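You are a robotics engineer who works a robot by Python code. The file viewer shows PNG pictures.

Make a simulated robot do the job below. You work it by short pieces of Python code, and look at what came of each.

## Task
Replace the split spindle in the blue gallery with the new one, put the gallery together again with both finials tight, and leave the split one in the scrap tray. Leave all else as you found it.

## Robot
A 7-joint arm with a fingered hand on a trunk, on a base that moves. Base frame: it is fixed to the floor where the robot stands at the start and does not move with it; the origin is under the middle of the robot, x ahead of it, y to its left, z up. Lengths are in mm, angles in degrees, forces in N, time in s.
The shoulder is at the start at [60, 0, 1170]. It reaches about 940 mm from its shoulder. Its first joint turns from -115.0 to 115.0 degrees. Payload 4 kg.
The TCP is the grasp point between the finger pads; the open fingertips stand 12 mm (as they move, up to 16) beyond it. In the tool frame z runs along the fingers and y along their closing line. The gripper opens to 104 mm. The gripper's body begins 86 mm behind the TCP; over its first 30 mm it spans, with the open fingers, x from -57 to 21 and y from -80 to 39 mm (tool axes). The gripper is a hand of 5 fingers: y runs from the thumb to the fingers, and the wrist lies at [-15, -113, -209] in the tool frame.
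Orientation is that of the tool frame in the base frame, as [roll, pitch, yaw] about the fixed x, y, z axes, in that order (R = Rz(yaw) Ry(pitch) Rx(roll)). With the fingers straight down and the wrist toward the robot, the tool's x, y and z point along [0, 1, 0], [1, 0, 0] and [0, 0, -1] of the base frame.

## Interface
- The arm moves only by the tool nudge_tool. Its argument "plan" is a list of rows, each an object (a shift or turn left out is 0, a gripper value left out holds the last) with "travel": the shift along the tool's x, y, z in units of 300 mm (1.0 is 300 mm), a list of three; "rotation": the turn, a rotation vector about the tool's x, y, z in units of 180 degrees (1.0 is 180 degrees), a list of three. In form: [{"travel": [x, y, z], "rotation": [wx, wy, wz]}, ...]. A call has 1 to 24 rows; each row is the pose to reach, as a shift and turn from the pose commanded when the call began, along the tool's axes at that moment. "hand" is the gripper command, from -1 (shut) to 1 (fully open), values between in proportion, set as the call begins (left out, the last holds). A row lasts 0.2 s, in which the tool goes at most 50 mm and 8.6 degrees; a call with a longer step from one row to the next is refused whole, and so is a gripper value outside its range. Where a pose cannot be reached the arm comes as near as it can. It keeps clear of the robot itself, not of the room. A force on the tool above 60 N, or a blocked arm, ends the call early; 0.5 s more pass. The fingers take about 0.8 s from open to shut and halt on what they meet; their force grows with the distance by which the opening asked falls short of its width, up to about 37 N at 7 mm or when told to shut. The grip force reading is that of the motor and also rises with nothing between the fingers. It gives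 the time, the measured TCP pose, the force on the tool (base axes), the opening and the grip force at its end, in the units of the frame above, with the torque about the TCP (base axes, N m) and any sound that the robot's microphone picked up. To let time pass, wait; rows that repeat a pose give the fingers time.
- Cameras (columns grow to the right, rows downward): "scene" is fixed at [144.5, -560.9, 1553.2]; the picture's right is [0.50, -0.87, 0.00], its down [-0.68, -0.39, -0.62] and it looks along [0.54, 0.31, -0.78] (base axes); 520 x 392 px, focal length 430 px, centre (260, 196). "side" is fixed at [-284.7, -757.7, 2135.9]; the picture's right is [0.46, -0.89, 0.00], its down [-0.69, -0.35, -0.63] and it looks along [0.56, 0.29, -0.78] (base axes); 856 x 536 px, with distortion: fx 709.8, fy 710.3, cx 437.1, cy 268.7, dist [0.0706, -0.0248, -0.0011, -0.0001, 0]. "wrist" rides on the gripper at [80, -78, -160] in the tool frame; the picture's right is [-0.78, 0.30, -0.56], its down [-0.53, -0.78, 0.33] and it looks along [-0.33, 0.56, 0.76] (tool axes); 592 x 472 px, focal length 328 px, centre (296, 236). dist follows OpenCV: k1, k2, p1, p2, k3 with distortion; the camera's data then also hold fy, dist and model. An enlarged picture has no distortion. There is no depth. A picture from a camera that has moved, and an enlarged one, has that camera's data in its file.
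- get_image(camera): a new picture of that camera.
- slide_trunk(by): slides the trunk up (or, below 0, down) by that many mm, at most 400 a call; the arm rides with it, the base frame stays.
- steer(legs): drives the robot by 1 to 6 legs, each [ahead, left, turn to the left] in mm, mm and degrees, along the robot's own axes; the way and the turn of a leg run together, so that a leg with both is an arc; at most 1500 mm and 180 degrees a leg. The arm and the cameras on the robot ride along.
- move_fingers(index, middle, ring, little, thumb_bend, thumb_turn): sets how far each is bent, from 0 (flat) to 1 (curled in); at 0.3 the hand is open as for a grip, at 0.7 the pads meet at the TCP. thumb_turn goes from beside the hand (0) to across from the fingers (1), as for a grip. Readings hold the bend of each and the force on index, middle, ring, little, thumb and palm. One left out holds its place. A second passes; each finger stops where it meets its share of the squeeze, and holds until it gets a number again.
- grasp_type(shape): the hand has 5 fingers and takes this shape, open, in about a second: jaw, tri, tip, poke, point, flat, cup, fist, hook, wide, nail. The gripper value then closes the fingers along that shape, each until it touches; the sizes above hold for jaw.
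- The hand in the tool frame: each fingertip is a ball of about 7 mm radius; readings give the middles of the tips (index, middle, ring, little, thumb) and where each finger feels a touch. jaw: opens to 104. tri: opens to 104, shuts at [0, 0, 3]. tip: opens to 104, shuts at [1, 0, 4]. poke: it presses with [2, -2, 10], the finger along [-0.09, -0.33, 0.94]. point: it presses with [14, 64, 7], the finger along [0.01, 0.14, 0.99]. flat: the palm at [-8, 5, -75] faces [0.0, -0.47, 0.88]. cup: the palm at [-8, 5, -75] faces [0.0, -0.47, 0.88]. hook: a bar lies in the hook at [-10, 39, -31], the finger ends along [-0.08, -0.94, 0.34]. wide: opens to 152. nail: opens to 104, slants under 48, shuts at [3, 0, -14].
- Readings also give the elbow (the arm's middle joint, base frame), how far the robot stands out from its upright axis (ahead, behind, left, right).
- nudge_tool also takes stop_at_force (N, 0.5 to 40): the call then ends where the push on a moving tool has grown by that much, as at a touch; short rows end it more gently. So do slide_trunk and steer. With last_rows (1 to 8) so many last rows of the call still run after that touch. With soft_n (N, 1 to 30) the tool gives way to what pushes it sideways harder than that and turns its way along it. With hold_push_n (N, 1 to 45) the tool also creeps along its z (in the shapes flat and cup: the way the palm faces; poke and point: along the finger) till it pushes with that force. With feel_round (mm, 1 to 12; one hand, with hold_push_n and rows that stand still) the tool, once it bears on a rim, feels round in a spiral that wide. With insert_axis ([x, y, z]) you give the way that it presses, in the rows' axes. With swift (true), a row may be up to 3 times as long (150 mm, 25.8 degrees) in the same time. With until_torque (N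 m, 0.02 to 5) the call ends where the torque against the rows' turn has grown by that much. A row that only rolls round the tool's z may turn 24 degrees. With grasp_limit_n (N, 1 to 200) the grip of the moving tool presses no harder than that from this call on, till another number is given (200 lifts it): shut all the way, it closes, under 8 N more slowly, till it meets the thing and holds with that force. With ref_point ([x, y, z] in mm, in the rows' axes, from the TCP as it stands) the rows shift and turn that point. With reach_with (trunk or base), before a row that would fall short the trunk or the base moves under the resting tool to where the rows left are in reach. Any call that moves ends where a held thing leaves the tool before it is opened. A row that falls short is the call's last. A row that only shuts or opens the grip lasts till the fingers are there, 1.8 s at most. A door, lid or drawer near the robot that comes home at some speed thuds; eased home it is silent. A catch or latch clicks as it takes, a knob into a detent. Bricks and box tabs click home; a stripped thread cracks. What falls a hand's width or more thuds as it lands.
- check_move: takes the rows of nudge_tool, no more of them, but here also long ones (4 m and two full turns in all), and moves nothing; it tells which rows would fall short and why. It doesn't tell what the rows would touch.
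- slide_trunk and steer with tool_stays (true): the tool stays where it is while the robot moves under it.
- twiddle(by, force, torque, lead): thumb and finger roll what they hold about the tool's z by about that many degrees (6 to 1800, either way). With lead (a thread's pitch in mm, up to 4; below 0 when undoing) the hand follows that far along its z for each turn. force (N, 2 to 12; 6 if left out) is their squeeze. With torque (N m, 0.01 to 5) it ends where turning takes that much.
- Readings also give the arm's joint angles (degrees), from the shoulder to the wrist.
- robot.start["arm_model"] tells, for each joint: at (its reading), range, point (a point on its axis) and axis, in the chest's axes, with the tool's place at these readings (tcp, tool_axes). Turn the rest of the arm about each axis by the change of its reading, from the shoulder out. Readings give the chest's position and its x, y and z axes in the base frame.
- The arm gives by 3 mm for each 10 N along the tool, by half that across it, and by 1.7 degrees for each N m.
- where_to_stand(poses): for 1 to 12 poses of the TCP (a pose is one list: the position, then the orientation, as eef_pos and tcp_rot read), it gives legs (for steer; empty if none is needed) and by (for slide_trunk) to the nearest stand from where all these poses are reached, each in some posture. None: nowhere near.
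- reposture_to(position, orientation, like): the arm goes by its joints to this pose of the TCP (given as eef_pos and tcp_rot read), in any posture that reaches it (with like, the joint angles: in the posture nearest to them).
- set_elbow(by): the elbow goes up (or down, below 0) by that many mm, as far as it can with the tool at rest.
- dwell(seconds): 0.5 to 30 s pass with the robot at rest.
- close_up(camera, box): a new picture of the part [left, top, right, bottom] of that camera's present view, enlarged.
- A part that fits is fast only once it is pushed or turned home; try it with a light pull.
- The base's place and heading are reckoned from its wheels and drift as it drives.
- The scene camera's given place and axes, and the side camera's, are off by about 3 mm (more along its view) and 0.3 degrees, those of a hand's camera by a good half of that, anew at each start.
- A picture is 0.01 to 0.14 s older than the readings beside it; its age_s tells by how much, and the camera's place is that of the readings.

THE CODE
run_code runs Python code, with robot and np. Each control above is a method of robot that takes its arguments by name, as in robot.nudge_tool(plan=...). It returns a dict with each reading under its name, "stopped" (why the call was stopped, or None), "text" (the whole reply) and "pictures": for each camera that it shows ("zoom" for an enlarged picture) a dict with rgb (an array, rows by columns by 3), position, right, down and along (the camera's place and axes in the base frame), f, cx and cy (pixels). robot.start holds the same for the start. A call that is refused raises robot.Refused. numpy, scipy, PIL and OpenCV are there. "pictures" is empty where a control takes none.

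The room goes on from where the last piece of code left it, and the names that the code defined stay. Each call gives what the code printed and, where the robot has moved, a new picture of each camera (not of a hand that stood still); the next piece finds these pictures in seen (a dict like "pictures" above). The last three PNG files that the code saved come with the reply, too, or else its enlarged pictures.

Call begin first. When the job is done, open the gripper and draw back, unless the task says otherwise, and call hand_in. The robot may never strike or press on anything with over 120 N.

Request:
begin()

```text
The code runs in /workdir/runs/start0.
time: 0.0
eef_pos: [405.9, -256.8, 1070.4]
tcp_rot: [-180.0, 0.1, 89.9]
ft_force: [0.0, -0.1, -0.3]
ft_torque: [0.02, 0.02, 0.03]
opening: 103.5
gripper_force: 0.0
shape: jaw
bend: [0.3, 0.3, 0.3, 0.3, 0.3, 0.97]
finger forces: [0.0, 0.0, 0.1, 0.1, 0.0, 0.0]
fingertips: [[5.8, 58.0, 2.2], [-10.6, 59.3, 4.1], [-28.3, 58.8, -0.3], [-42.8, 57.2, -18.4], [0.3, -58.9, 2.0]]
joint angles: [50.8, 15.2, 1.2, 115.5, 52.1, 35.1, -89.8]
elbow: [118.9, -70.1, 1507.7]
trunk travel left (down, up): [-750.0, 240.0]
robot x, y, heading: [1.9, -3.8, -0.1]
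stands out: [481.0, 276.0, 276.0, 320.0]
chest position: [0.9, 0.1, 1170.8]
chest axes: [[1.0, 0.0, -0.0008], [0.0, 1.0, 0.0002], [0.0008, -0.0002, 1.0]]
at 0 s; pictures: scene, wrist, side
```

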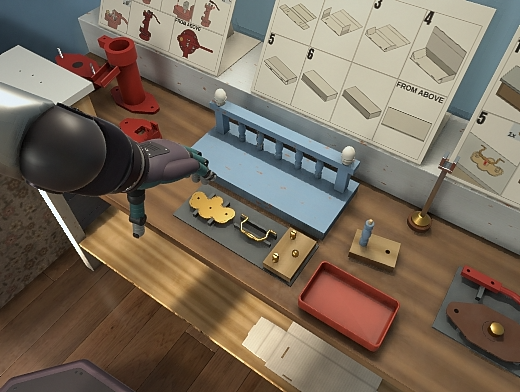

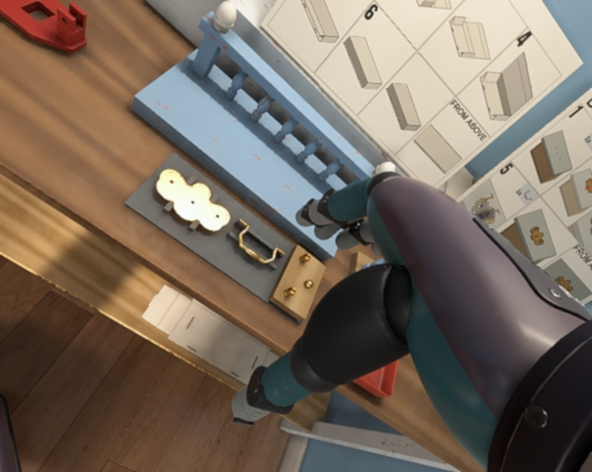

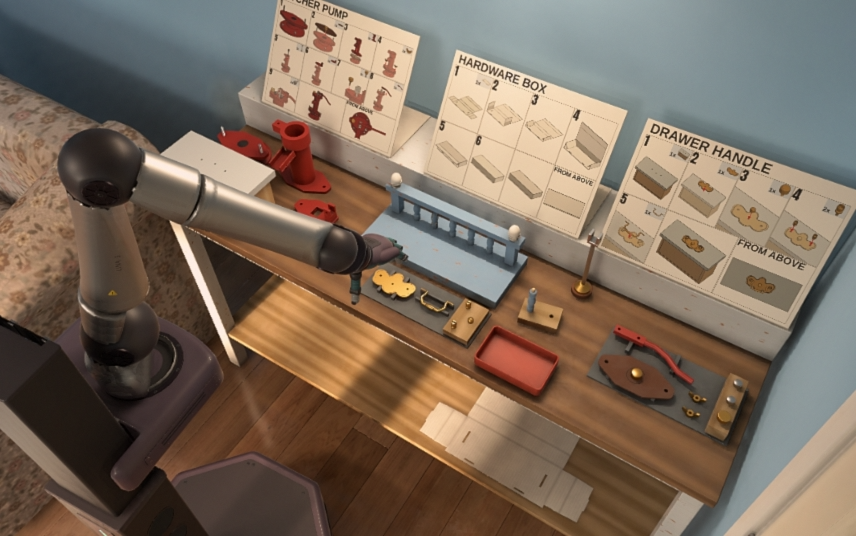

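```python
import numpy as np, cv2
from PIL import Image
print(robot.start.keys())
print(robot.start["arm_model"])
for k,v in robot.start["pictures"].items():
    print(k,{a:b for a,b in v.items() if a!='rgb'})
def save(p,name):
    Image.fromarray(np.asarray(p['rgb']).astype(np.uint8)).save(name)
r=robot.close_up(camera="scene",box=[185,75,385,235]); z1=r['pictures']['zoom']; save(z1,'a.png'); print({a:b for a,b in z1.items() if a!='rgb'}, z1['rgb'].shape)
r=robot.close_up(camera="side",box=[360,160,550,310]); z2=r['pictures']['zoom']; save(z2,'b.png'); print({a:b for a,b in z2.items() if a!='rgb'}, z2['rgb'].shape)
r=robot.close_up(camera="scene",box=[290,190,430,360]); z3=r['pictures']['zoom']; save(z3,'c.png')
print(r['text'])
```

```text
dict_keys(['stopped', 'text', 'time', 'eef_pos', 'tcp_rot', 'ft_force', 'ft_torque', 'opening', 'gripper_force', 'shape', 'bend', 'finger forces', 'fingertips', 'joint angles', 'elbow', 'trunk travel left (down, up)', 'robot x, y, heading', 'stands out', 'chest position', 'chest axes', 'pictures', 'arm_model'])
{'at': [50.75, 15.2, 1.18, 115.48, 52.12, 35.12, -89.78], 'range': [[-112.0, 112.0], [-18.0, 155.0], [-147.0, 147.0], [2.0, 152.0], [-164.0, 164.0], [-115.0, 115.0], [-172.0, 172.0]], 'point': [[59.2, 0.2, -99.8], [59.1, 0.2, 0.2], [76.5, -21.1, 101.5], [116.9, -70.8, 338.0], [172.3, -135.2, 265.0], [290.0, -272.2, 110.0], [332.2, -272.2, 54.2]], 'axis': [[0.0008, -0.0002, -1.0], [0.7744, 0.6327, 0.0005], [0.1651, -0.2028, 0.9652], [0.7617, 0.6479, 0.0059], [0.4946, -0.5755, -0.6513], [0.7981, 0.004, 0.6025], [0.6025, -0.0003, -0.7981]], 'slides': [False, False, False, False, False, False, False], 'tcp': [403.7, -257.3, -99.1], 'tool_axes': [[0.0, 1.0, -0.0004], [1.0, 0.0, 0.0009], [0.0009, -0.0004, -1.0]]}
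scene {'position': array([ 144.5, -560.9, 1553.2]), 'right': array([ 0.4998, -0.8661,  0.    ]), 'down': array([-0.6766, -0.3905, -0.6243]), 'along': array([ 0.5407,  0.312 , -0.7812]), 'f': 429.6, 'cx': 260.0, 'cy': 196.0, 'age_s': 0.104}
wrist {'position': array([ 328.5, -176.2, 1231.5]), 'right': array([ 0.2972, -0.7753,  0.5573]), 'down': array([-0.776 , -0.5363, -0.332 ]), 'along': array([ 0.5562, -0.3338, -0.761 ]), 'f': 327.9, 'cx': 296.0, 'cy': 236.0, 'age_s': 0.08}
side {'position': array([-284.7, -757.7, 2135.9]), 'right': array([ 0.4567, -0.8896,  0.    ]), 'down': array([-0.6903, -0.3544, -0.6308]), 'along': array([ 0.5612,  0.2881, -0.7759]), 'f': 709.8, 'cx': 437.1, 'cy': 268.7, 'fy': 710.3, 'dist': array([ 0.0706, -0.0248, -0.0011, -0.0001,  0.    ]), 'model': 'radial', 'age_s': 0.084}
{'position': array([ 144.5, -560.9, 1553.2]), 'right': array([ 0.4998, -0.8661,  0.    ]), 'down': array([-0.6766, -0.3905, -0.6243]), 'along': array([ 0.5407,  0.312 , -0.7812]), 'f': 1052.4, 'cx': 198.8, 'cy': 296.4, 'age_s': 0.104} (392, 520, 3)
{'position': array([-284.7, -757.7, 2135.9]), 'right': array([ 0.4567, -0.8896,  0.    ]), 'down': array([-0.6903, -0.3544, -0.6308]), 'along': array([ 0.5612,  0.2881, -0.7759]), 'f': 2545.7, 'cx': 363.9, 'cy': 388.5, 'age_s': 0.084} (537, 856, 3)
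2.31 times; it has an f, cx and cy of its own
at 0 s; pictures: a.png, b.png, c.png
```

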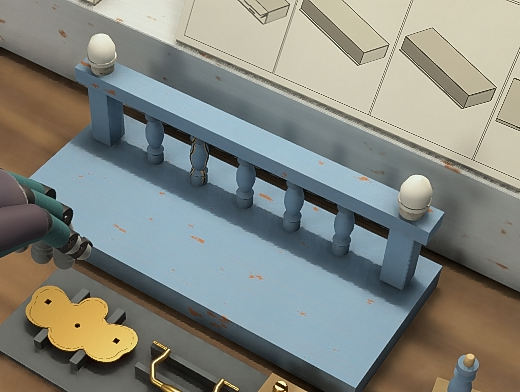

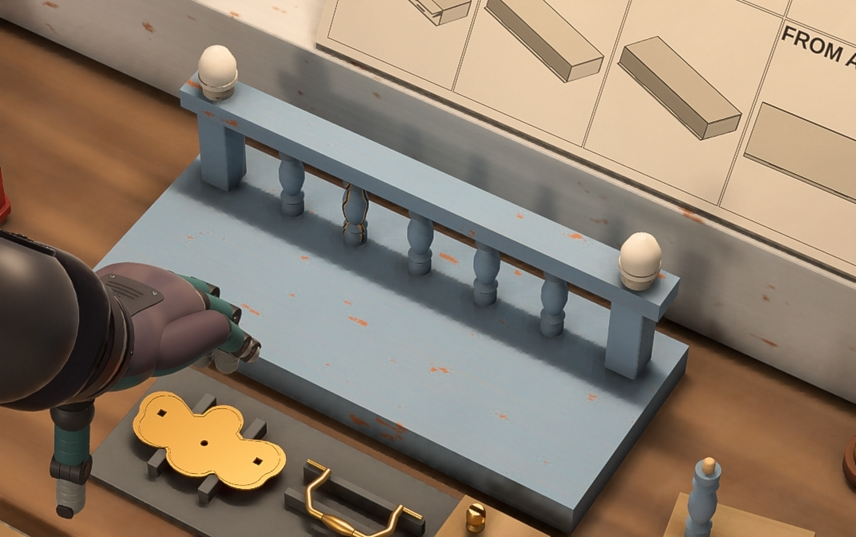

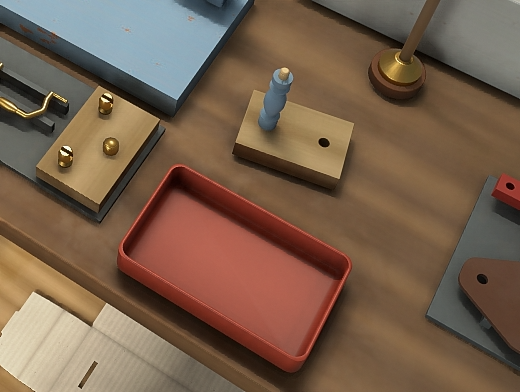

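```python
def zoom(cam,box,name=None):
    r=robot.close_up(camera=cam,box=box); z=r['pictures']['zoom']
    if name: save(z,name)
    return z
sL=zoom("side",[385,165,475,235],'a.png')
sR=zoom("side",[455,210,545,280],'b.png')
sN=zoom("side",[490,275,590,340],'c.png')
for z in (sL,sR,sN): print({a:b for a,b in z.items() if a!='rgb'}, z['rgb'].shape)
```

```text
{'position': array([-284.7, -757.7, 2135.9]), 'right': array([ 0.4567, -0.8896,  0.    ]), 'down': array([-0.6903, -0.3544, -0.6308]), 'along': array([ 0.5612,  0.2881, -0.7759]), 'f': 5462.3, 'cx': 482.4, 'cy': 795.5, 'age_s': 0.084} (537, 856, 3)
{'position': array([-284.7, -757.7, 2135.9]), 'right': array([ 0.4567, -0.8896,  0.    ]), 'down': array([-0.6903, -0.3544, -0.6308]), 'along': array([ 0.5612,  0.2881, -0.7759]), 'f': 5449.7, 'cx': -54.4, 'cy': 449.9, 'age_s': 0.084} (537, 856, 3)
{'position': array([-284.7, -757.7, 2135.9]), 'right': array([ 0.4567, -0.8896,  0.    ]), 'down': array([-0.6903, -0.3544, -0.6308]), 'along': array([ 0.5612,  0.2881, -0.7759]), 'f': 5873.1, 'cx': -421.3, 'cy': -52.4, 'age_s': 0.084} (537, 856, 3)
at 0 s; pictures: a.png, b.png, c.png
```

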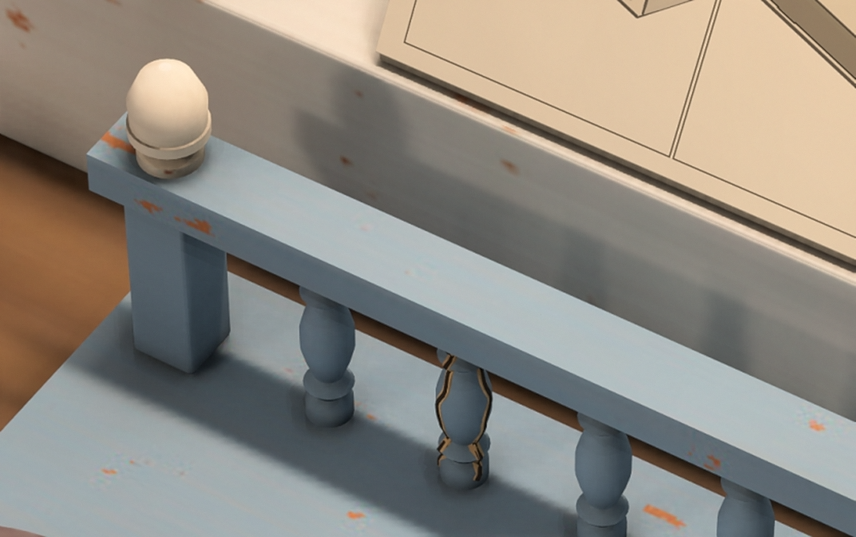

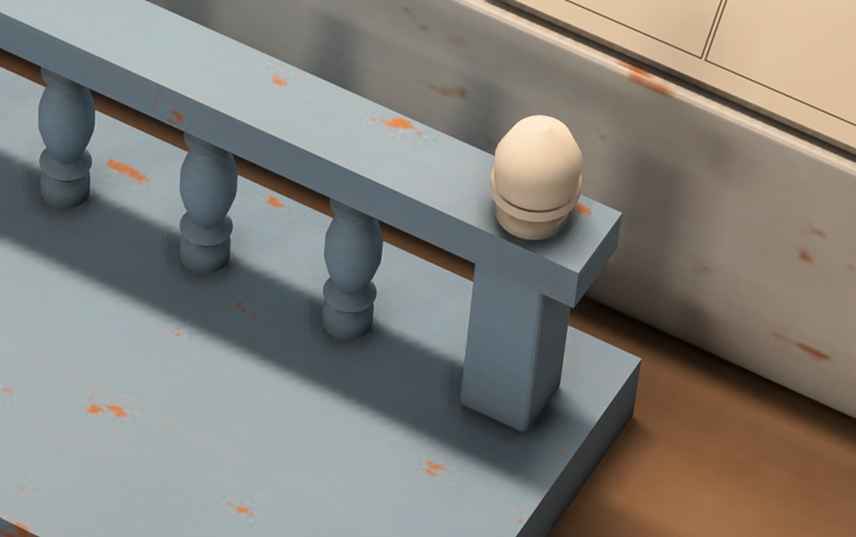

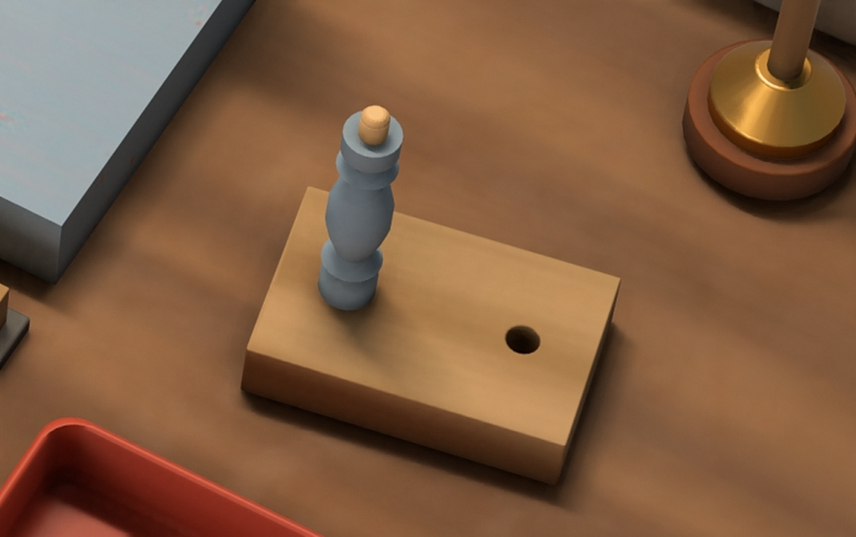

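```python
cL=zoom("scene",[200,82,290,152],'a.png')
cR=zoom("scene",[285,135,375,205],'b.png')
cN=zoom("scene",[335,205,425,275],'c.png')
for z in (cL,cR,cN): print({a:b for a,b in z.items() if a!='rgb'}, z['rgb'].shape)
```

```text
{'position': array([ 144.5, -560.9, 1553.2]), 'right': array([ 0.4998, -0.8661,  0.    ]), 'down': array([-0.6766, -0.3905, -0.6243]), 'along': array([ 0.5407,  0.312 , -0.7812]), 'f': 2405.6, 'cx': 344.0, 'cy': 638.4, 'age_s': 0.104} (392, 520, 3)
{'position': array([ 144.5, -560.9, 1553.2]), 'right': array([ 0.4998, -0.8661,  0.    ]), 'down': array([-0.6766, -0.3905, -0.6243]), 'along': array([ 0.5407,  0.312 , -0.7812]), 'f': 2405.6, 'cx': -132.0, 'cy': 341.6, 'age_s': 0.104} (392, 520, 3)
{'position': array([ 144.5, -560.9, 1553.2]), 'right': array([ 0.4998, -0.8661,  0.    ]), 'down': array([-0.6766, -0.3905, -0.6243]), 'along': array([ 0.5407,  0.312 , -0.7812]), 'f': 2405.6, 'cx': -412.0, 'cy': -50.4, 'age_s': 0.104} (392, 520, 3)
at 0 s; pictures: a.png, b.png, c.png
```

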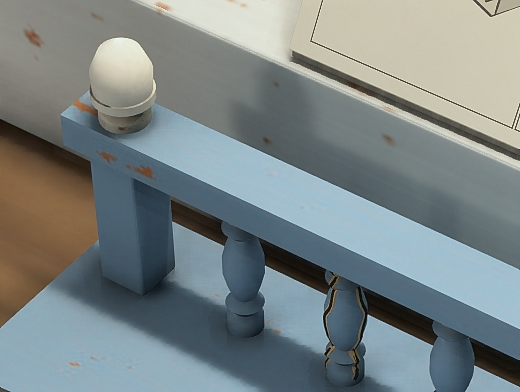

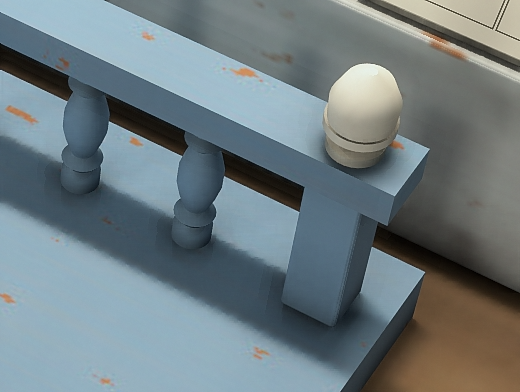

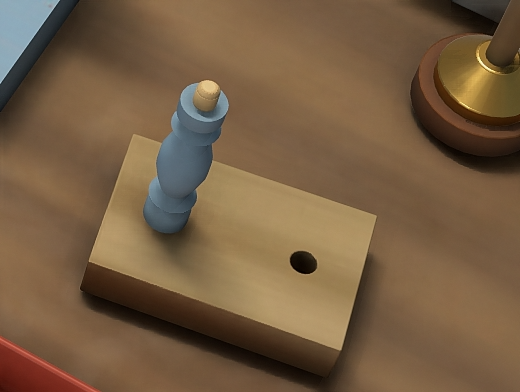

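```python
def ray(p,u,v):
    x=(u-p['cx'])/p['f']; y=(v-p['cy'])/p.get('fy',p['f'])
    if 'dist' in p and p['dist'] is not None:
        K=np.array([[p['f'],0,p['cx']],[0,p.get('fy',p['f']),p['cy']],[0,0,1]])
        x,y=cv2.undistortPoints(np.array([[[u,v]]],float),K,np.array(p['dist']))[0,0]
    d=np.array(p['along'])+x*np.array(p['right'])+y*np.array(p['down'])
    return np.array(p['position'],float),d/np.linalg.norm(d)
def tri(*obs):
    A=np.zeros((3,3));b=np.zeros(3);rs=[]
    for p,u,v in obs:
        o,d=ray(p,u,v);M=np.eye(3)-np.outer(d,d);A+=M;b+=M@o;rs.append((o,M))
    X=np.linalg.solve(A,b)
    return X,[round(float(np.linalg.norm(M@(X-o))),2) for o,M in rs]
def onz(p,u,v,z):
    o,d=ray(p,u,v);return o+d*(z-o[2])/d[2]
def proj(p,X):
    d=np.array(X,float)-p['position'];z=d@p['along'];x=d@p['right']/z;y=d@p['down']/z
    if 'dist' in p and p['dist'] is not None:
        k1,k2,p1,p2,k3=p['dist'];r2=x*x+y*y;s=1+k1*r2+k2*r2*r2+k3*r2**3
        x,y=x*s+2*p1*x*y+p2*(r2+2*x*x),y*s+p1*(r2+2*y*y)+2*p2*x*y
    return np.array([p['cx']+p['f']*x,p['cy']+p.get('fy',p['f'])*y])
np.set_printoptions(precision=2,suppress=True,linewidth=160)
w1=zoom("wrist",[120,0,280,130],'a.png')
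w2=zoom("wrist",[260,110,420,270],'b.png')
for z in (w1,w2): print({a:b for a,b in z.items() if a!='rgb'}, z['rgb'].shape)
print(tri((sR,621,213),(cR,430,149)))
print(tri((sR,579,273),(cR,394,194)))
print(tri((sR,641,359),(cR,425,272)))
print(tri((sL,87,154),(cL,61,113)))
print(tri((sN,522,339),(cN,303,262)))
```

```text
{'position': array([ 328.5, -176.2, 1231.5]), 'right': array([ 0.3 , -0.78,  0.56]), 'down': array([-0.78, -0.54, -0.33]), 'along': array([ 0.56, -0.33, -0.76]), 'f': 1190.7, 'cx': 644.6, 'cy': 856.9, 'age_s': 0.08} (472, 592, 3)
{'position': array([ 328.5, -176.2, 1231.5]), 'right': array([ 0.3 , -0.78,  0.56]), 'down': array([-0.78, -0.54, -0.33]), 'along': array([ 0.56, -0.33, -0.76]), 'f': 967.4, 'cx': 166.2, 'cy': 371.7, 'age_s': 0.08} (472, 592, 3)
(array([ 827.17, -425.86,  851.5 ]), [0.24, 0.24])
(array([ 809.56, -420.21,  838.16]), [0.51, 0.51])
(array([ 858.47, -430.95,  748.21]), [0.77, 0.77])
(array([752.19, -83.26, 935.93]), [3.98, 3.98])
(array([ 678.61, -557.84,  792.31]), [2.84, 2.84])
at 0 s; pictures: a.png, b.png
```

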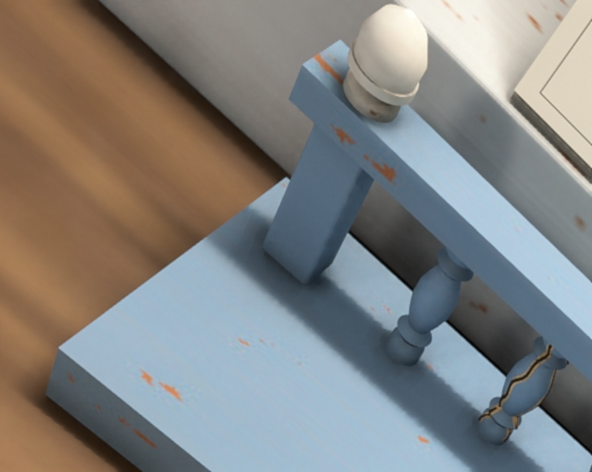

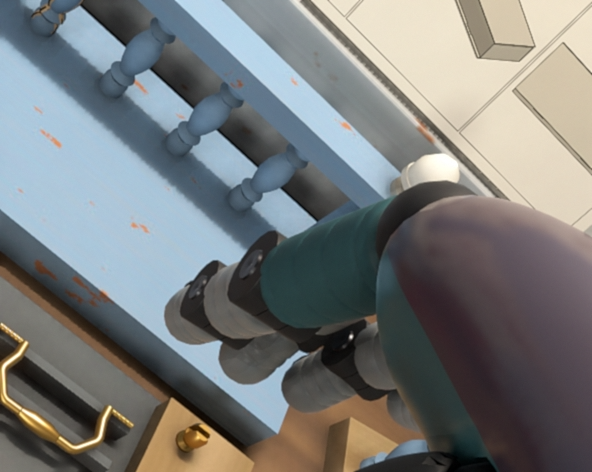

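```python
print('rail LF top',tri((sL,87,154),(cL,61,113),(w1,304,65)))
print('rail LF bot',tri((sL,89,189),(cL,64,147),(w1,290,99)))
print('post L front right bottom',tri((sL,191,374),(cL,143,296),(w1,305,285)))
print('post L front left bottom',tri((sL,134,348),(cL,102,273),(w1,263,250)))
print('orange',tri((sL,355,516),(w1,423,439)))
print('orange',tri((sL,109,471),(cL,74,365),(w1,243,342)))
print('orange rail',tri((sR,398,124),(cR,245,72),(w2,346,126)))
print('orange rail',tri((sR,279,80),(cR,148,37),(w2,294,82)))
print('orange base',tri((sR,127,170),(cR,21,114),(w2,140,87)))
print('base corner FR',tri((z2,574,511),(z3,175,100),(w2,279,433)))
print('finial top L',tri((sL,168,66),(cL,121,42),(w1,396,8)))
```

```text
rail LF top (array([772.19, -68.07, 915.22]), [4.95, 4.2, 2.51])
rail LF bot (array([771.94, -68.01, 898.97]), [4.95, 4.96, 2.87])
post L front right bottom (array([ 773.74, -101.12,  827.78]), [4.83, 4.97, 2.49])
post L front left bottom (array([773.82, -79.65, 829.8 ]), [4.84, 4.29, 1.57])
orange (array([ 755.31, -177.25,  817.27]), [0.95, 0.95])
orange (array([725.04, -97.57, 825.71]), [4.97, 4.99, 2.24])
orange rail (array([ 773.63, -365.12,  913.78]), [3.32, 4.14, 1.83])
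orange rail (array([ 773.5 , -325.13,  913.25]), [3.6, 4.5, 1.84])
orange base (array([ 787.9 , -268.31,  828.64]), [4.16, 4.72, 1.17])
base corner FR (array([ 631.11, -433.45,  827.65]), [4.1, 5.25, 1.97])
finial top L (array([794.91, -85.28, 943.05]), [5.85, 4.57, 4.05])
at 0 s; pictures: none, as the robot has not moved
```

```python
S0=robot.start['pictures']
side=S0['side'];scene=S0['scene'];wr=S0['wrist']
print('base corner FL top',tri((w1,59,348),(z2,92,270)))
print('gallery FL top on 828',onz(w1,59,348,828),'bottom',[onz(w1,46,395,z) for z in (800,805,810)])
for z in (800,806):
    print(z,'table front edge',onz(side,715,505,z),onz(side,400,330,z),onz(side,190,228,z), onz(wr,130,255,z),onz(wr,0,165,z))
    print('ledge foot',onz(side,770,360,z),onz(side,560,272,z),onz(w1,100,0,z),onz(w1,285,175,z))
print('leg foot',onz(side,240,363,0))
print('base',[onz(side,u,v,z) for u,v,z in [(250,453,300),(320,485,300),(328,530,300),(172,482,300)]])
print('card corner',tri((sL,377,55),(cL,291,53),(w1,514,93)))
print('tray',[onz(side,u,v,825) for u,v in [(497,326),(558,356),(537,392),(474,357)]])
print('new spindle top',tri((sN,375,113),(cN,208,87)))
print(robot.where_to_stand(poses=[[785,-88,935,180,0,90],[785,-400,935,180,0,90],[785,-88,1080,180,0,90],[690,-510,880,180,0,90],[570,-570,880,180,0,90]])['text'])
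```

```text
base corner FL top (array([692.65, -40.29, 794.44]), [0.99, 0.99])
gallery FL top on 828 [663.56 -51.19 828.  ] bottom [array([663.25, -51.34, 800.  ]), array([659.38, -52.79, 805.  ]), array([655.5 , -54.23, 810.  ])]
800 table front edge [ 409.92 -990.2   800.  ] [ 484.02 -268.59  800.  ] [514.3  352.82 800.  ] [ 475.04 -164.98  800.  ] [493.52  -1.67 800.  ]
ledge foot [  783.9  -1020.13   800.  ] [ 807.72 -530.05  800.  ] [872.05  49.7  800.  ] [860.22 -55.08 800.  ]
806 table front edge [ 406.8  -989.16  806.  ] [ 480.57 -270.79  806.  ] [510.71 347.83 806.  ] [ 473.   -165.14  806.  ] [491.23  -4.1  806.  ]
ledge foot [  779.1  -1018.96   806.  ] [ 802.81 -531.07  806.  ] [864.49  46.56 806.  ] [852.82 -56.77 806.  ]
leg foot [570.48 452.47   0.  ]
base [array([232.14,  82.43, 300.  ]), array([ 242.62, -137.42,  300.  ]), array([ 153.44, -220.48,  300.  ]), array([ 74.49, 216.07, 300.  ])]
card corner (array([ 855.93, -128.63,  914.07]), [4.58, 4.81, 3.05])
tray [array([ 577.95, -465.14,  825.  ]), array([ 566.66, -614.  ,  825.  ]), array([ 464.4 , -606.76,  825.  ]), array([ 481.32, -454.05,  825.  ])]
new spindle top (array([ 687.88, -503.65,  853.41]), [2.32, 2.32])
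legs: [[150.0, -150.0, 0.0]]
by: 0.0
at 0 s; pictures: scene, wrist, side
```

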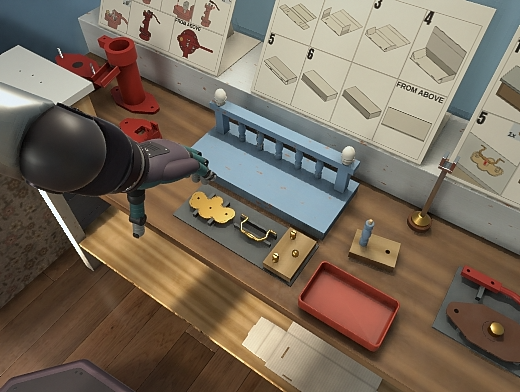

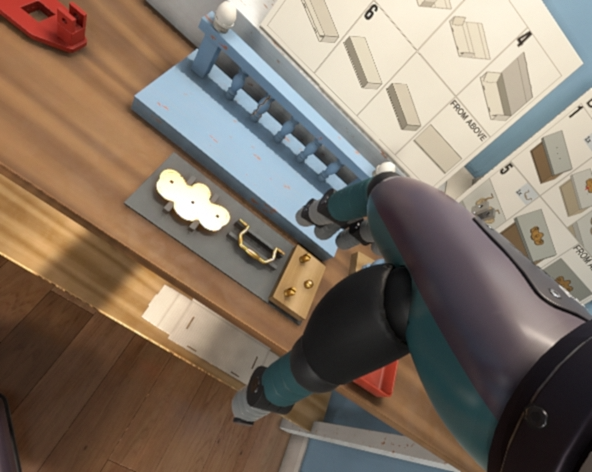

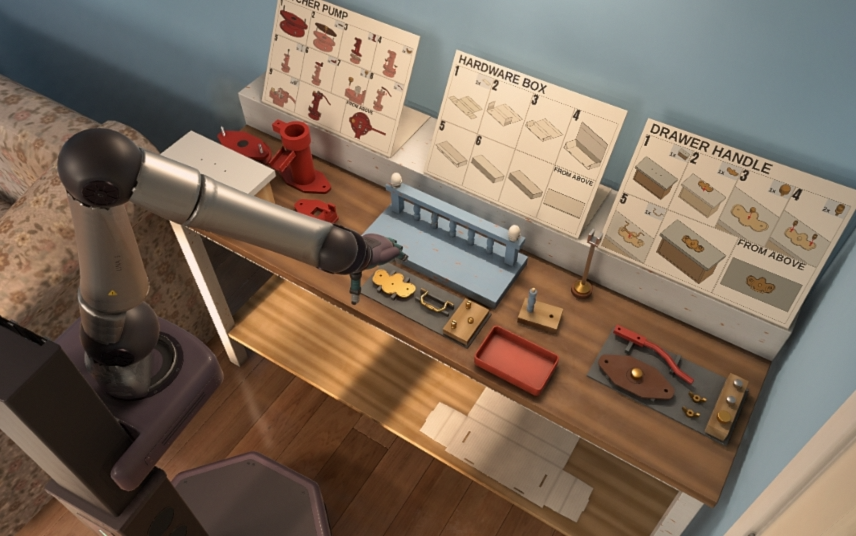

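```python
from scipy.spatial.transform import Rotation as Rot, Slerp
r=robot.steer(legs=[[130,-130,0]])
print(r['text'])
last=r
def Rm(rpy): return Rot.from_euler('xyz',rpy,degrees=True).as_matrix()
def pose(r=None):
    r=r or last
    return np.array(r['eef_pos'],float),Rm(r['tcp_rot'])
```

```text
time: 1.9
eef_pos: [534.1, -388.5, 1069.4]
tcp_rot: [-179.9, 0.1, 89.8]
ft_force: [-0.1, 0.9, -0.4]
ft_torque: [0.02, 0.0, -0.01]
opening: 103.5
gripper_force: 0.1
shape: jaw
bend: [0.3, 0.3, 0.3, 0.3, 0.3, 0.97]
finger forces: [0.0, 0.0, 0.0, 0.0, 0.1, 0.0]
fingertips: [[5.8, 58.0, 2.2], [-10.6, 59.3, 4.1], [-28.3, 58.8, -0.3], [-42.8, 57.2, -18.4], [0.3, -58.9, 2.0]]
joint angles: [50.7, 15.3, 1.2, 115.4, 52.0, 35.1, -89.7]
elbow: [247.4, -198.1, 1508.6]
trunk travel left (down, up): [-750.0, 240.0]
robot x, y, heading: [126.5, -129.5, 0.3]
stands out: [482.0, 276.0, 276.0, 320.0]
chest position: [129.9, -130.3, 1170.1]
chest axes: [[1.0, -0.001, -0.0009], [0.001, 1.0, 0.0004], [0.0009, -0.0004, 1.0]]
at 2 s; pictures: scene, wrist, side
```

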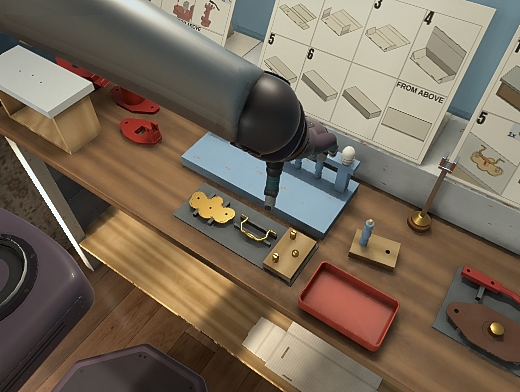

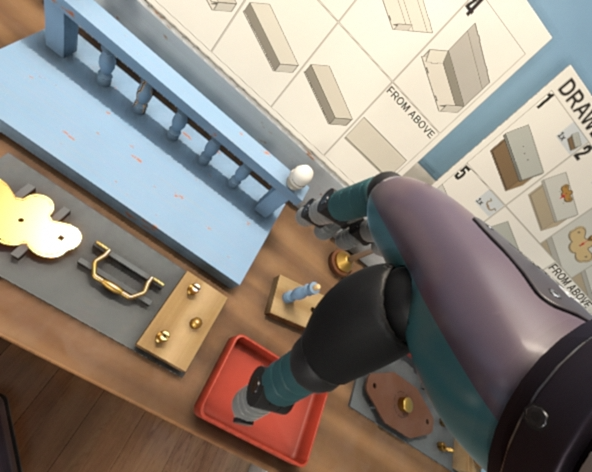

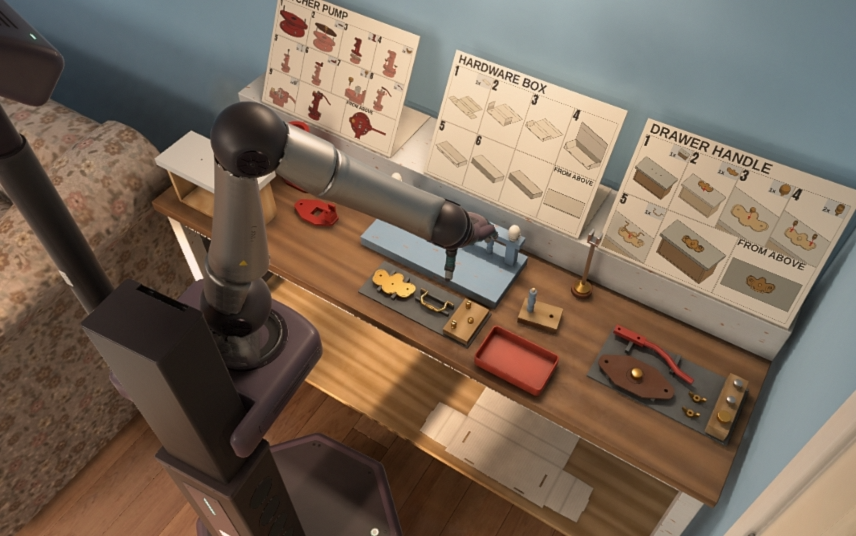

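```python
def brief(r):
    s=f"t={r['time']} pos={np.array(r['eef_pos'])} rot={np.array(r['tcp_rot'])} F={np.array(r['ft_force'])} T={np.array(r['ft_torque'])} open={r['opening']} gf={r['gripper_force']} ff={r['finger forces']}"
    if r.get('stopped'): s+=f"\n STOPPED: {r['stopped']}"
    known=('time','eef_pos','tcp_rot','ft_force:','ft_torque','opening','gripper_force','shape','bend','finger forces','fingertips','joint angles','elbow','trunk travel','robot x','stands out','chest')
    for l in r['text'].split('\n'):
        if l.strip() and not l.startswith(known): s+="\n  > "+l
    print(s)
def rows_to(p,R,step=30,astep=6,p0=None,R0=None,hold=0):
    if p0 is None: p0,R0=pose()
    d=R0.T@(np.array(p,float)-p0); w=Rot.from_matrix(R0.T@R).as_rotvec(degrees=True)
    n=int(max(1,np.ceil(np.linalg.norm(d)/step),np.ceil(np.linalg.norm(w)/astep)))
    rows=[{"travel":list(map(float,d*(i+1)/n/300)),"rotation":list(map(float,w*(i+1)/n/180))} for i in range(n)]
    return rows+[rows[-1]]*hold
def nudge(plan,quiet=False,**k):
    global last
    last=robot.nudge_tool(plan=plan,**k)
    if not quiet or last.get('stopped'): brief(last)
    return last
def goto(p,R=None,step=30,astep=6,quiet=False,hold=0,**k):
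    if R is None: R=pose()[1]
    for _ in range(6):
        rows=rows_to(p,R,step,astep,hold=hold)
        if len(rows)<=24: return nudge(rows,quiet,**k)
        r=nudge(rows[:20],True,**k)
        if r.get('stopped'): return r
def do(name,quiet=False,**k):
    global last
    last=getattr(robot,name)(**k)
    if not quiet: brief(last)
    return last
def shot(cam='wrist',name=None):
    p=robot.get_image(camera=cam)['pictures'][cam]
    if name: save(p,name)
    return p
def Rdown(yaw=90): return Rm([180,0,yaw])
V={}
V['a']=shot()
goto([620,-400,1010],Rdown(90)); V['b']=shot('wrist','a.png')
goto([640,-250,1010],Rdown(90)); V['c']=shot('wrist','b.png')
goto([660,-120,1010],Rdown(90)); V['d']=shot('wrist','c.png')
print(last['joint angles'],last['elbow'])
```

```text
t=4.0 pos=[ 620.4 -398.6 1010.8] rot=[-179.9    0.1   89.9] F=[ 0.7 -0.7 -1.2] T=[ 0.03  0.01 -0.02] open=103.9 gf=0.1 ff=[0.1, 0.0, 0.0, 0.0, 0.0, 0.0]
  > joints allow a turn about the tool's z of: [230.0, -170.0]
t=5.5 pos=[ 639.  -249.  1009.8] rot=[179.7   0.   90.4] F=[ 0.7 -0.4  0.5] T=[0.03 0.01 0.01] open=103.9 gf=0.0 ff=[0.1, 0.0, 0.1, 0.0, 0.1, 0.0]
  > joints allow a turn about the tool's z of: [20.0, -200.0]
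t=7.9 pos=[ 660.3 -122.  1010.2] rot=[-179.7    0.    89.9] F=[ 0.4 -0.7  0.2] T=[ 0.04  0.01 -0.01] open=103.9 gf=0.0 ff=[0.1, 0.1, 0.0, 0.1, 0.0, 0.0]
  > joints allow a turn about the tool's z of: [0.0, -210.0]
[-6.7, 23.2, -9.1, 118.0, 59.1, 4.4, -58.1] [325.2, -112.9, 1491.4]
at 8 s; pictures: scene, wrist, side, a.png, b.png, c.png
```

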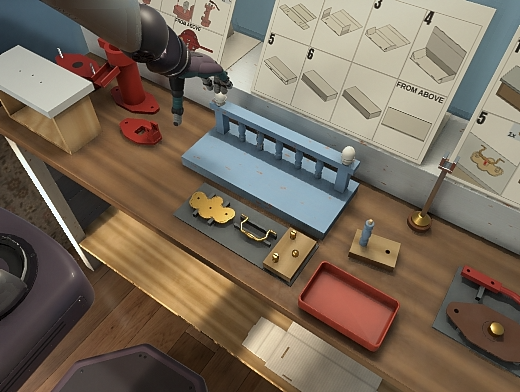

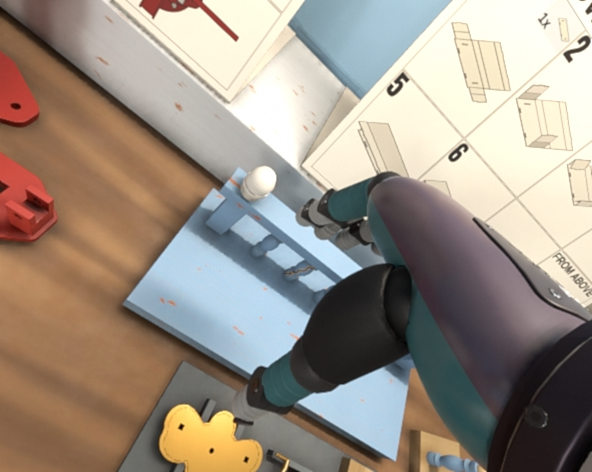

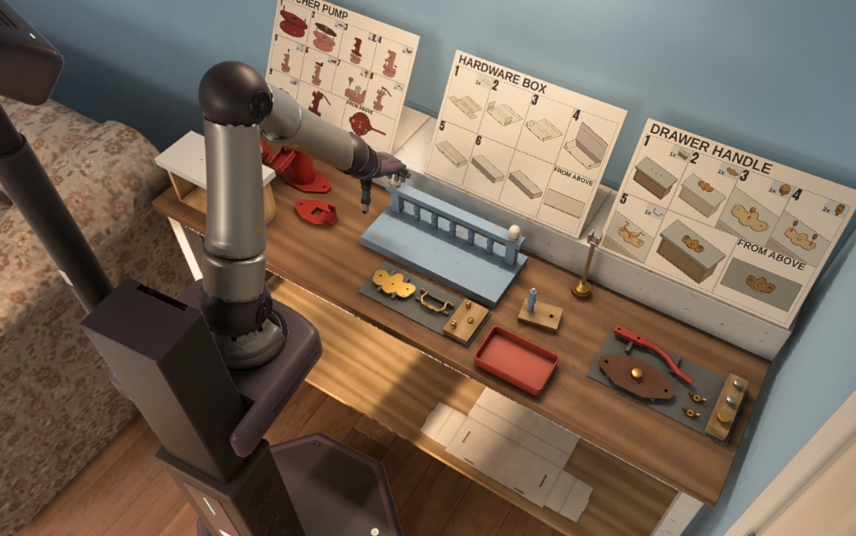

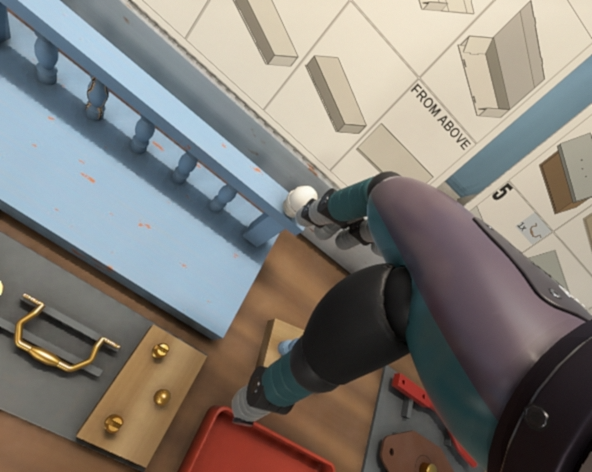

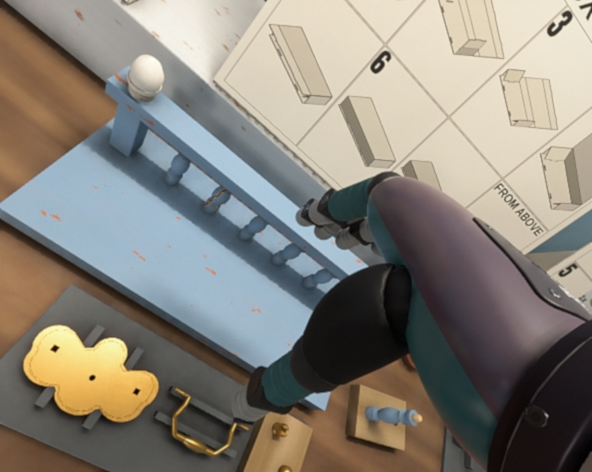

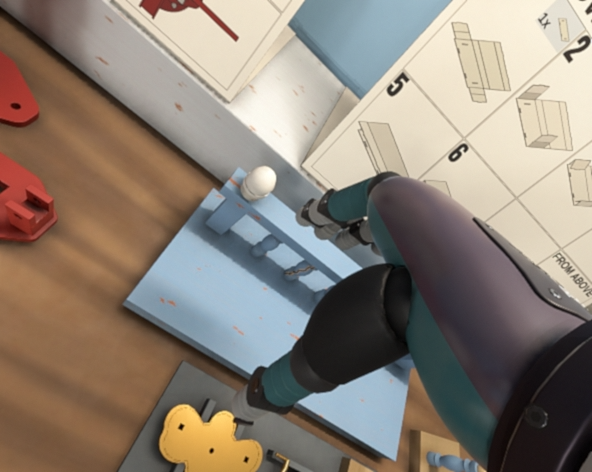

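```python
def zat(X,half=45,cam='wrist',name=None,p=None):
    p=p or shot(cam)
    u,v=proj(p,X); H,W=p['rgb'].shape[:2]
    hw=half; hh=half*H/W
    u=min(max(u,hw),W-hw); v=min(max(v,hh),H-hh)
    z=zoom(cam,[float(u-hw),float(v-hh),float(u+hw),float(v+hh)],name)
    return z
L1=zat([785,-85,900],60,name='a.png')
goto([720,-190,1010],Rdown(90),quiet=True); L2=zat([785,-85,900],70,name='b.png')
goto([640,-250,975],Rdown(90),quiet=True); L3=zat([785,-85,900],80,name='c.png')
brief(last);print(last['joint angles'])
```

```text
t=10.6 pos=[ 640.2 -250.   974.5] rot=[-179.9   -0.1   90. ] F=[-1.  -1.  -0.3] T=[-0.01 -0.01 -0.01] open=103.9 gf=0.1 ff=[0.0, 0.0, 0.0, 0.0, 0.0, 0.0]
  > joints allow a turn about the tool's z of: [360.0, -200.0]
[49.3, 33.3, 32.6, 117.5, 66.6, -1.8, -93.5]
at 11 s; pictures: scene, wrist, side, a.png, b.png, c.png
```

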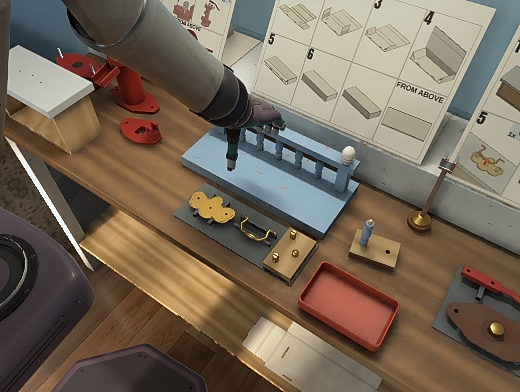

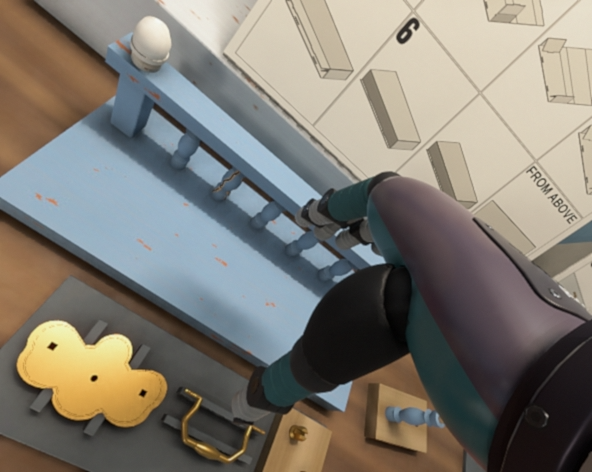

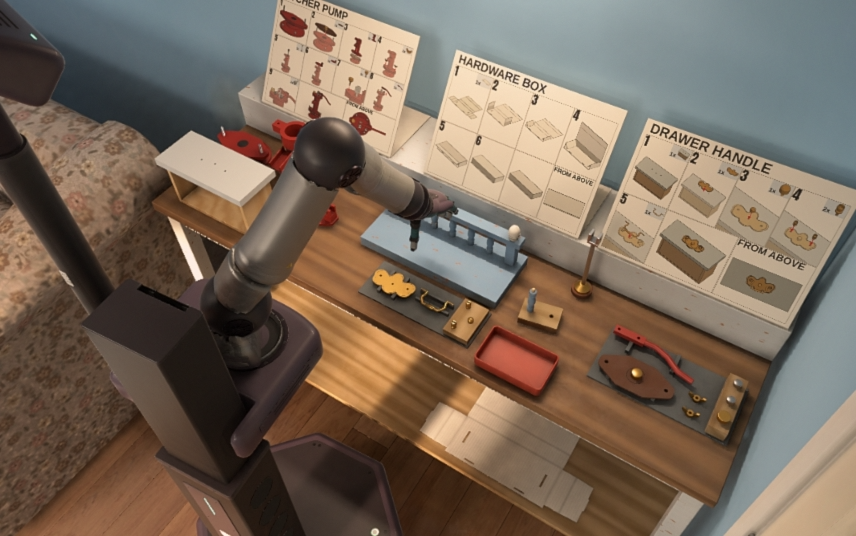

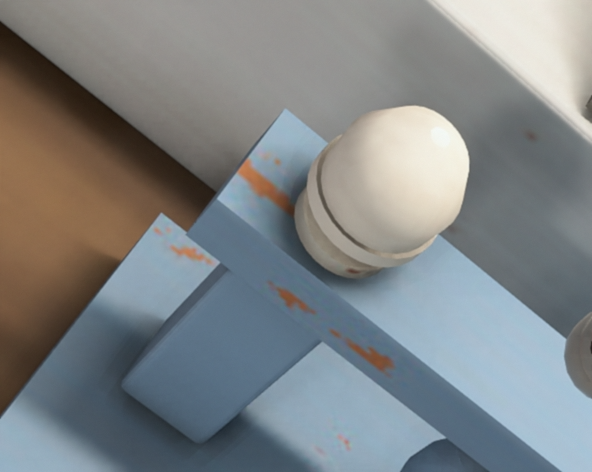

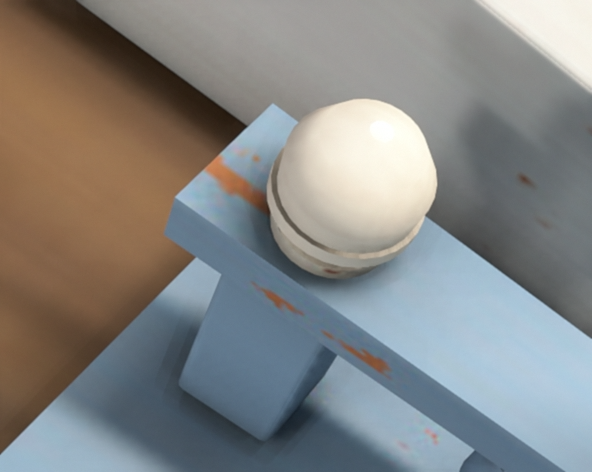

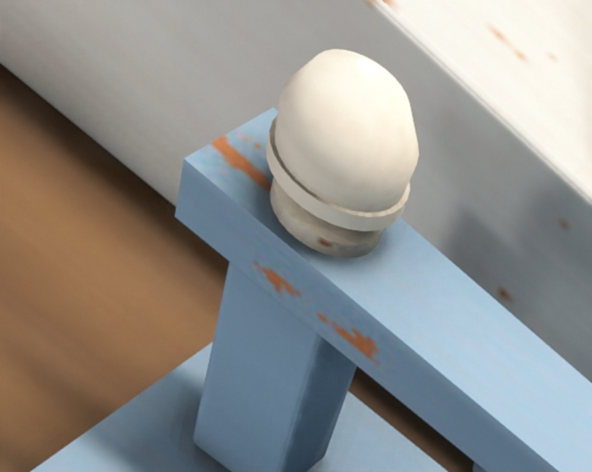

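```python
print('rail LF top',tri((L1,217,197),(L2,175,197),(L3,184,158)))
print('rail LB top',tri((L1,285,108),(L2,273,103),(L3,274,107)))
print('rail LF bot',tri((L1,186,235),(L2,165,233),(L3,175,215)))
print('post FL bot',tri((L1,122,385),(L2,179,385),(L3,194,441)))
print('post FR bot',tri((L1,200,443),(L2,264,441)))
print('spot',tri((L1,353,271),(L2,334,271),(L3,325,242)))
print('ledge spot',tri((L1,532,135),(L2,525,179),(L3,563,224)))
goto([620,-440,1000],Rdown(90),quiet=True); R1=zat([765,-400,900],60,name='a.png')
goto([700,-500,1010],Rdown(90),quiet=True); R2=zat([765,-400,900],70,name='b.png')
goto([600,-540,985],Rdown(90),quiet=True); R3=zat([765,-400,900],70,name='c.png')
brief(last);print(last['joint angles'])
```

```text
rail LF top (array([772.07, -65.89, 912.62]), [0.38, 0.2, 0.38])
rail LB top (array([800.54, -68.28, 912.47]), [0.28, 0.31, 0.31])
rail LF bot (array([771.95, -66.04, 896.8 ]), [0.33, 0.41, 0.38])
post FL bot (array([773.82, -78.21, 826.63]), [0.4, 0.1, 0.34])
post FR bot (array([ 771.27, -100.67,  828.35]), [0.02, 0.02])
spot (array([774.3 , -95.35, 915.6 ]), [0.17, 0.35, 0.44])
ledge spot (array([ 827.78, -119.42,  913.32]), [6.41, 8.6, 6.93])
t=15.8 pos=[ 599.4 -539.4  985.7] rot=[179.8   0.3  89.9] F=[0.  0.2 0. ] T=[0.   0.01 0.  ] open=103.9 gf=0.0 ff=[0.1, 0.0, 0.0, 0.0, 0.1, 0.0]
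  > joints allow a turn about the tool's z of: [190.0, -110.0]
[57.8, 44.9, 4.1, 84.9, 48.1, 37.5, -91.4]
at 16 s; pictures: scene, wrist, side, a.png, b.png, c.png
```

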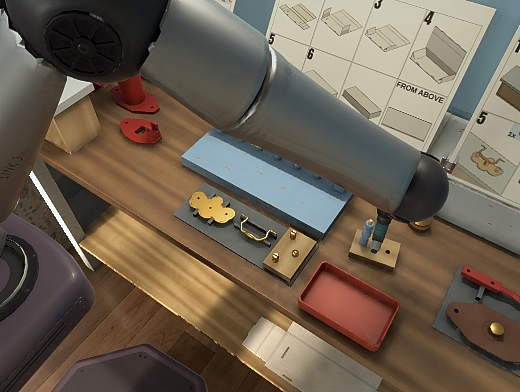

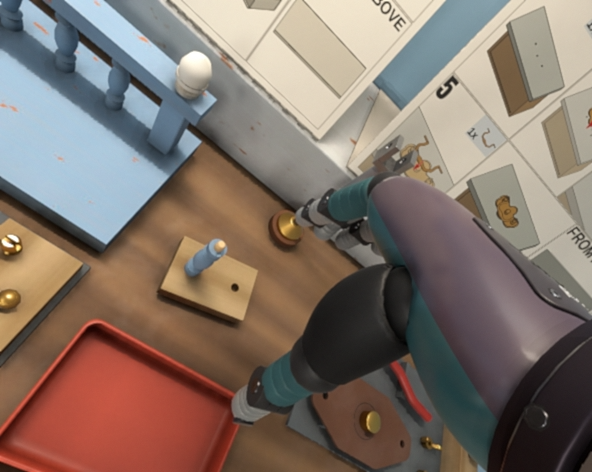

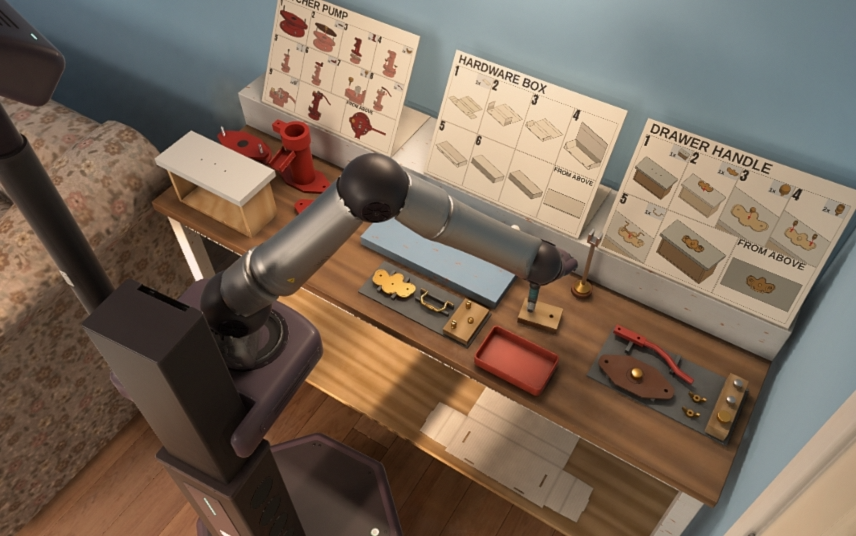

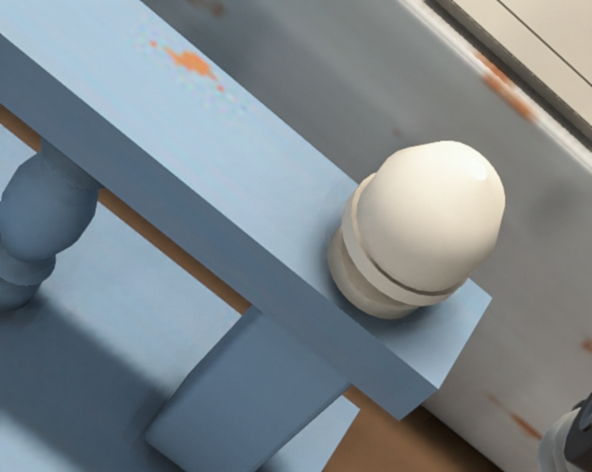

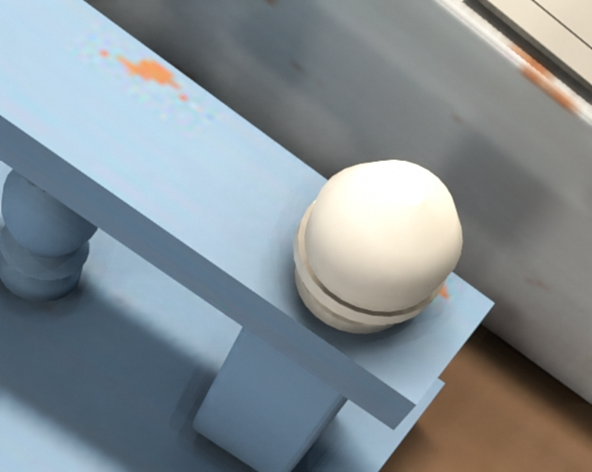

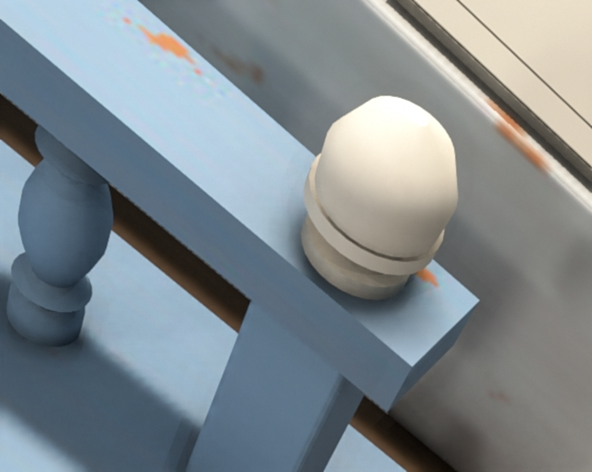

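```python
RF=tri((R1,438,388),(R2,416,404),(R3,412,366));print('rail RF top',RF)
RB=tri((R1,492,298),(R2,494,303),(R3,480,300));print('rail RB top',RB)
print('rail RF bot',tri((R1,399,421),(R2,393,430),(R3,387,412)))
print('post FL bot',tri((R1,145,438),(R2,194,427)))
print('base BR',tri((R1,360,409),(R2,444,383)))
print('orange',tri((R1,153,44),(R2,104,53),(R3,127,21)),tri((R1,221,88),(R2,183,97),(R3,198,71)))
print('ledge orange',tri((R1,505,88),(R2,545,83),(R3,520,140)))
V['e']=shot()
N1=zat([680,-510,850],60,name='a.png')
goto([560,-560,960],Rdown(90),quiet=True); N2=zat([680,-510,850],65,name='b.png');V['f']=shot()
goto([640,-560,980],Rdown(90),quiet=True); N3=zat([680,-510,850],70,name='c.png');V['g']=shot()
brief(last)
```

```text
rail RF top (array([ 739.2 , -435.96,  917.14]), [0.71, 0.21, 0.52])
rail RB top (array([ 766.81, -438.37,  917.43]), [0.65, 0.22, 0.45])
rail RF bot (array([ 739.02, -436.06,  901.33]), [0.72, 0.16, 0.57])
post FL bot (array([ 743.23, -402.41,  836.29]), [0.4, 0.4])
base BR (array([ 784.44, -444.18,  837.31]), [0.17, 0.17])
orange (array([ 767.29, -356.51,  917.26]), [0.56, 0.13, 0.45]) (array([ 768.13, -371.13,  917.79]), [0.63, 0.15, 0.48])
ledge orange (array([ 825.35, -422.79,  911.74]), [1.11, 0.6, 0.56])
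t=17.8 pos=[ 641.6 -559.8  982.4] rot=[-179.7   -0.3   90. ] F=[-0.2 -0.1  0.8] T=[-0.03 -0.02 -0.02] open=103.9 gf=0.0 ff=[0.0, 0.0, 0.0, 0.0, 0.1, 0.0]
  > joints allow a turn about the tool's z of: [170.0, -70.0]
at 18 s; pictures: scene, wrist, side, a.png, b.png, c.png
```

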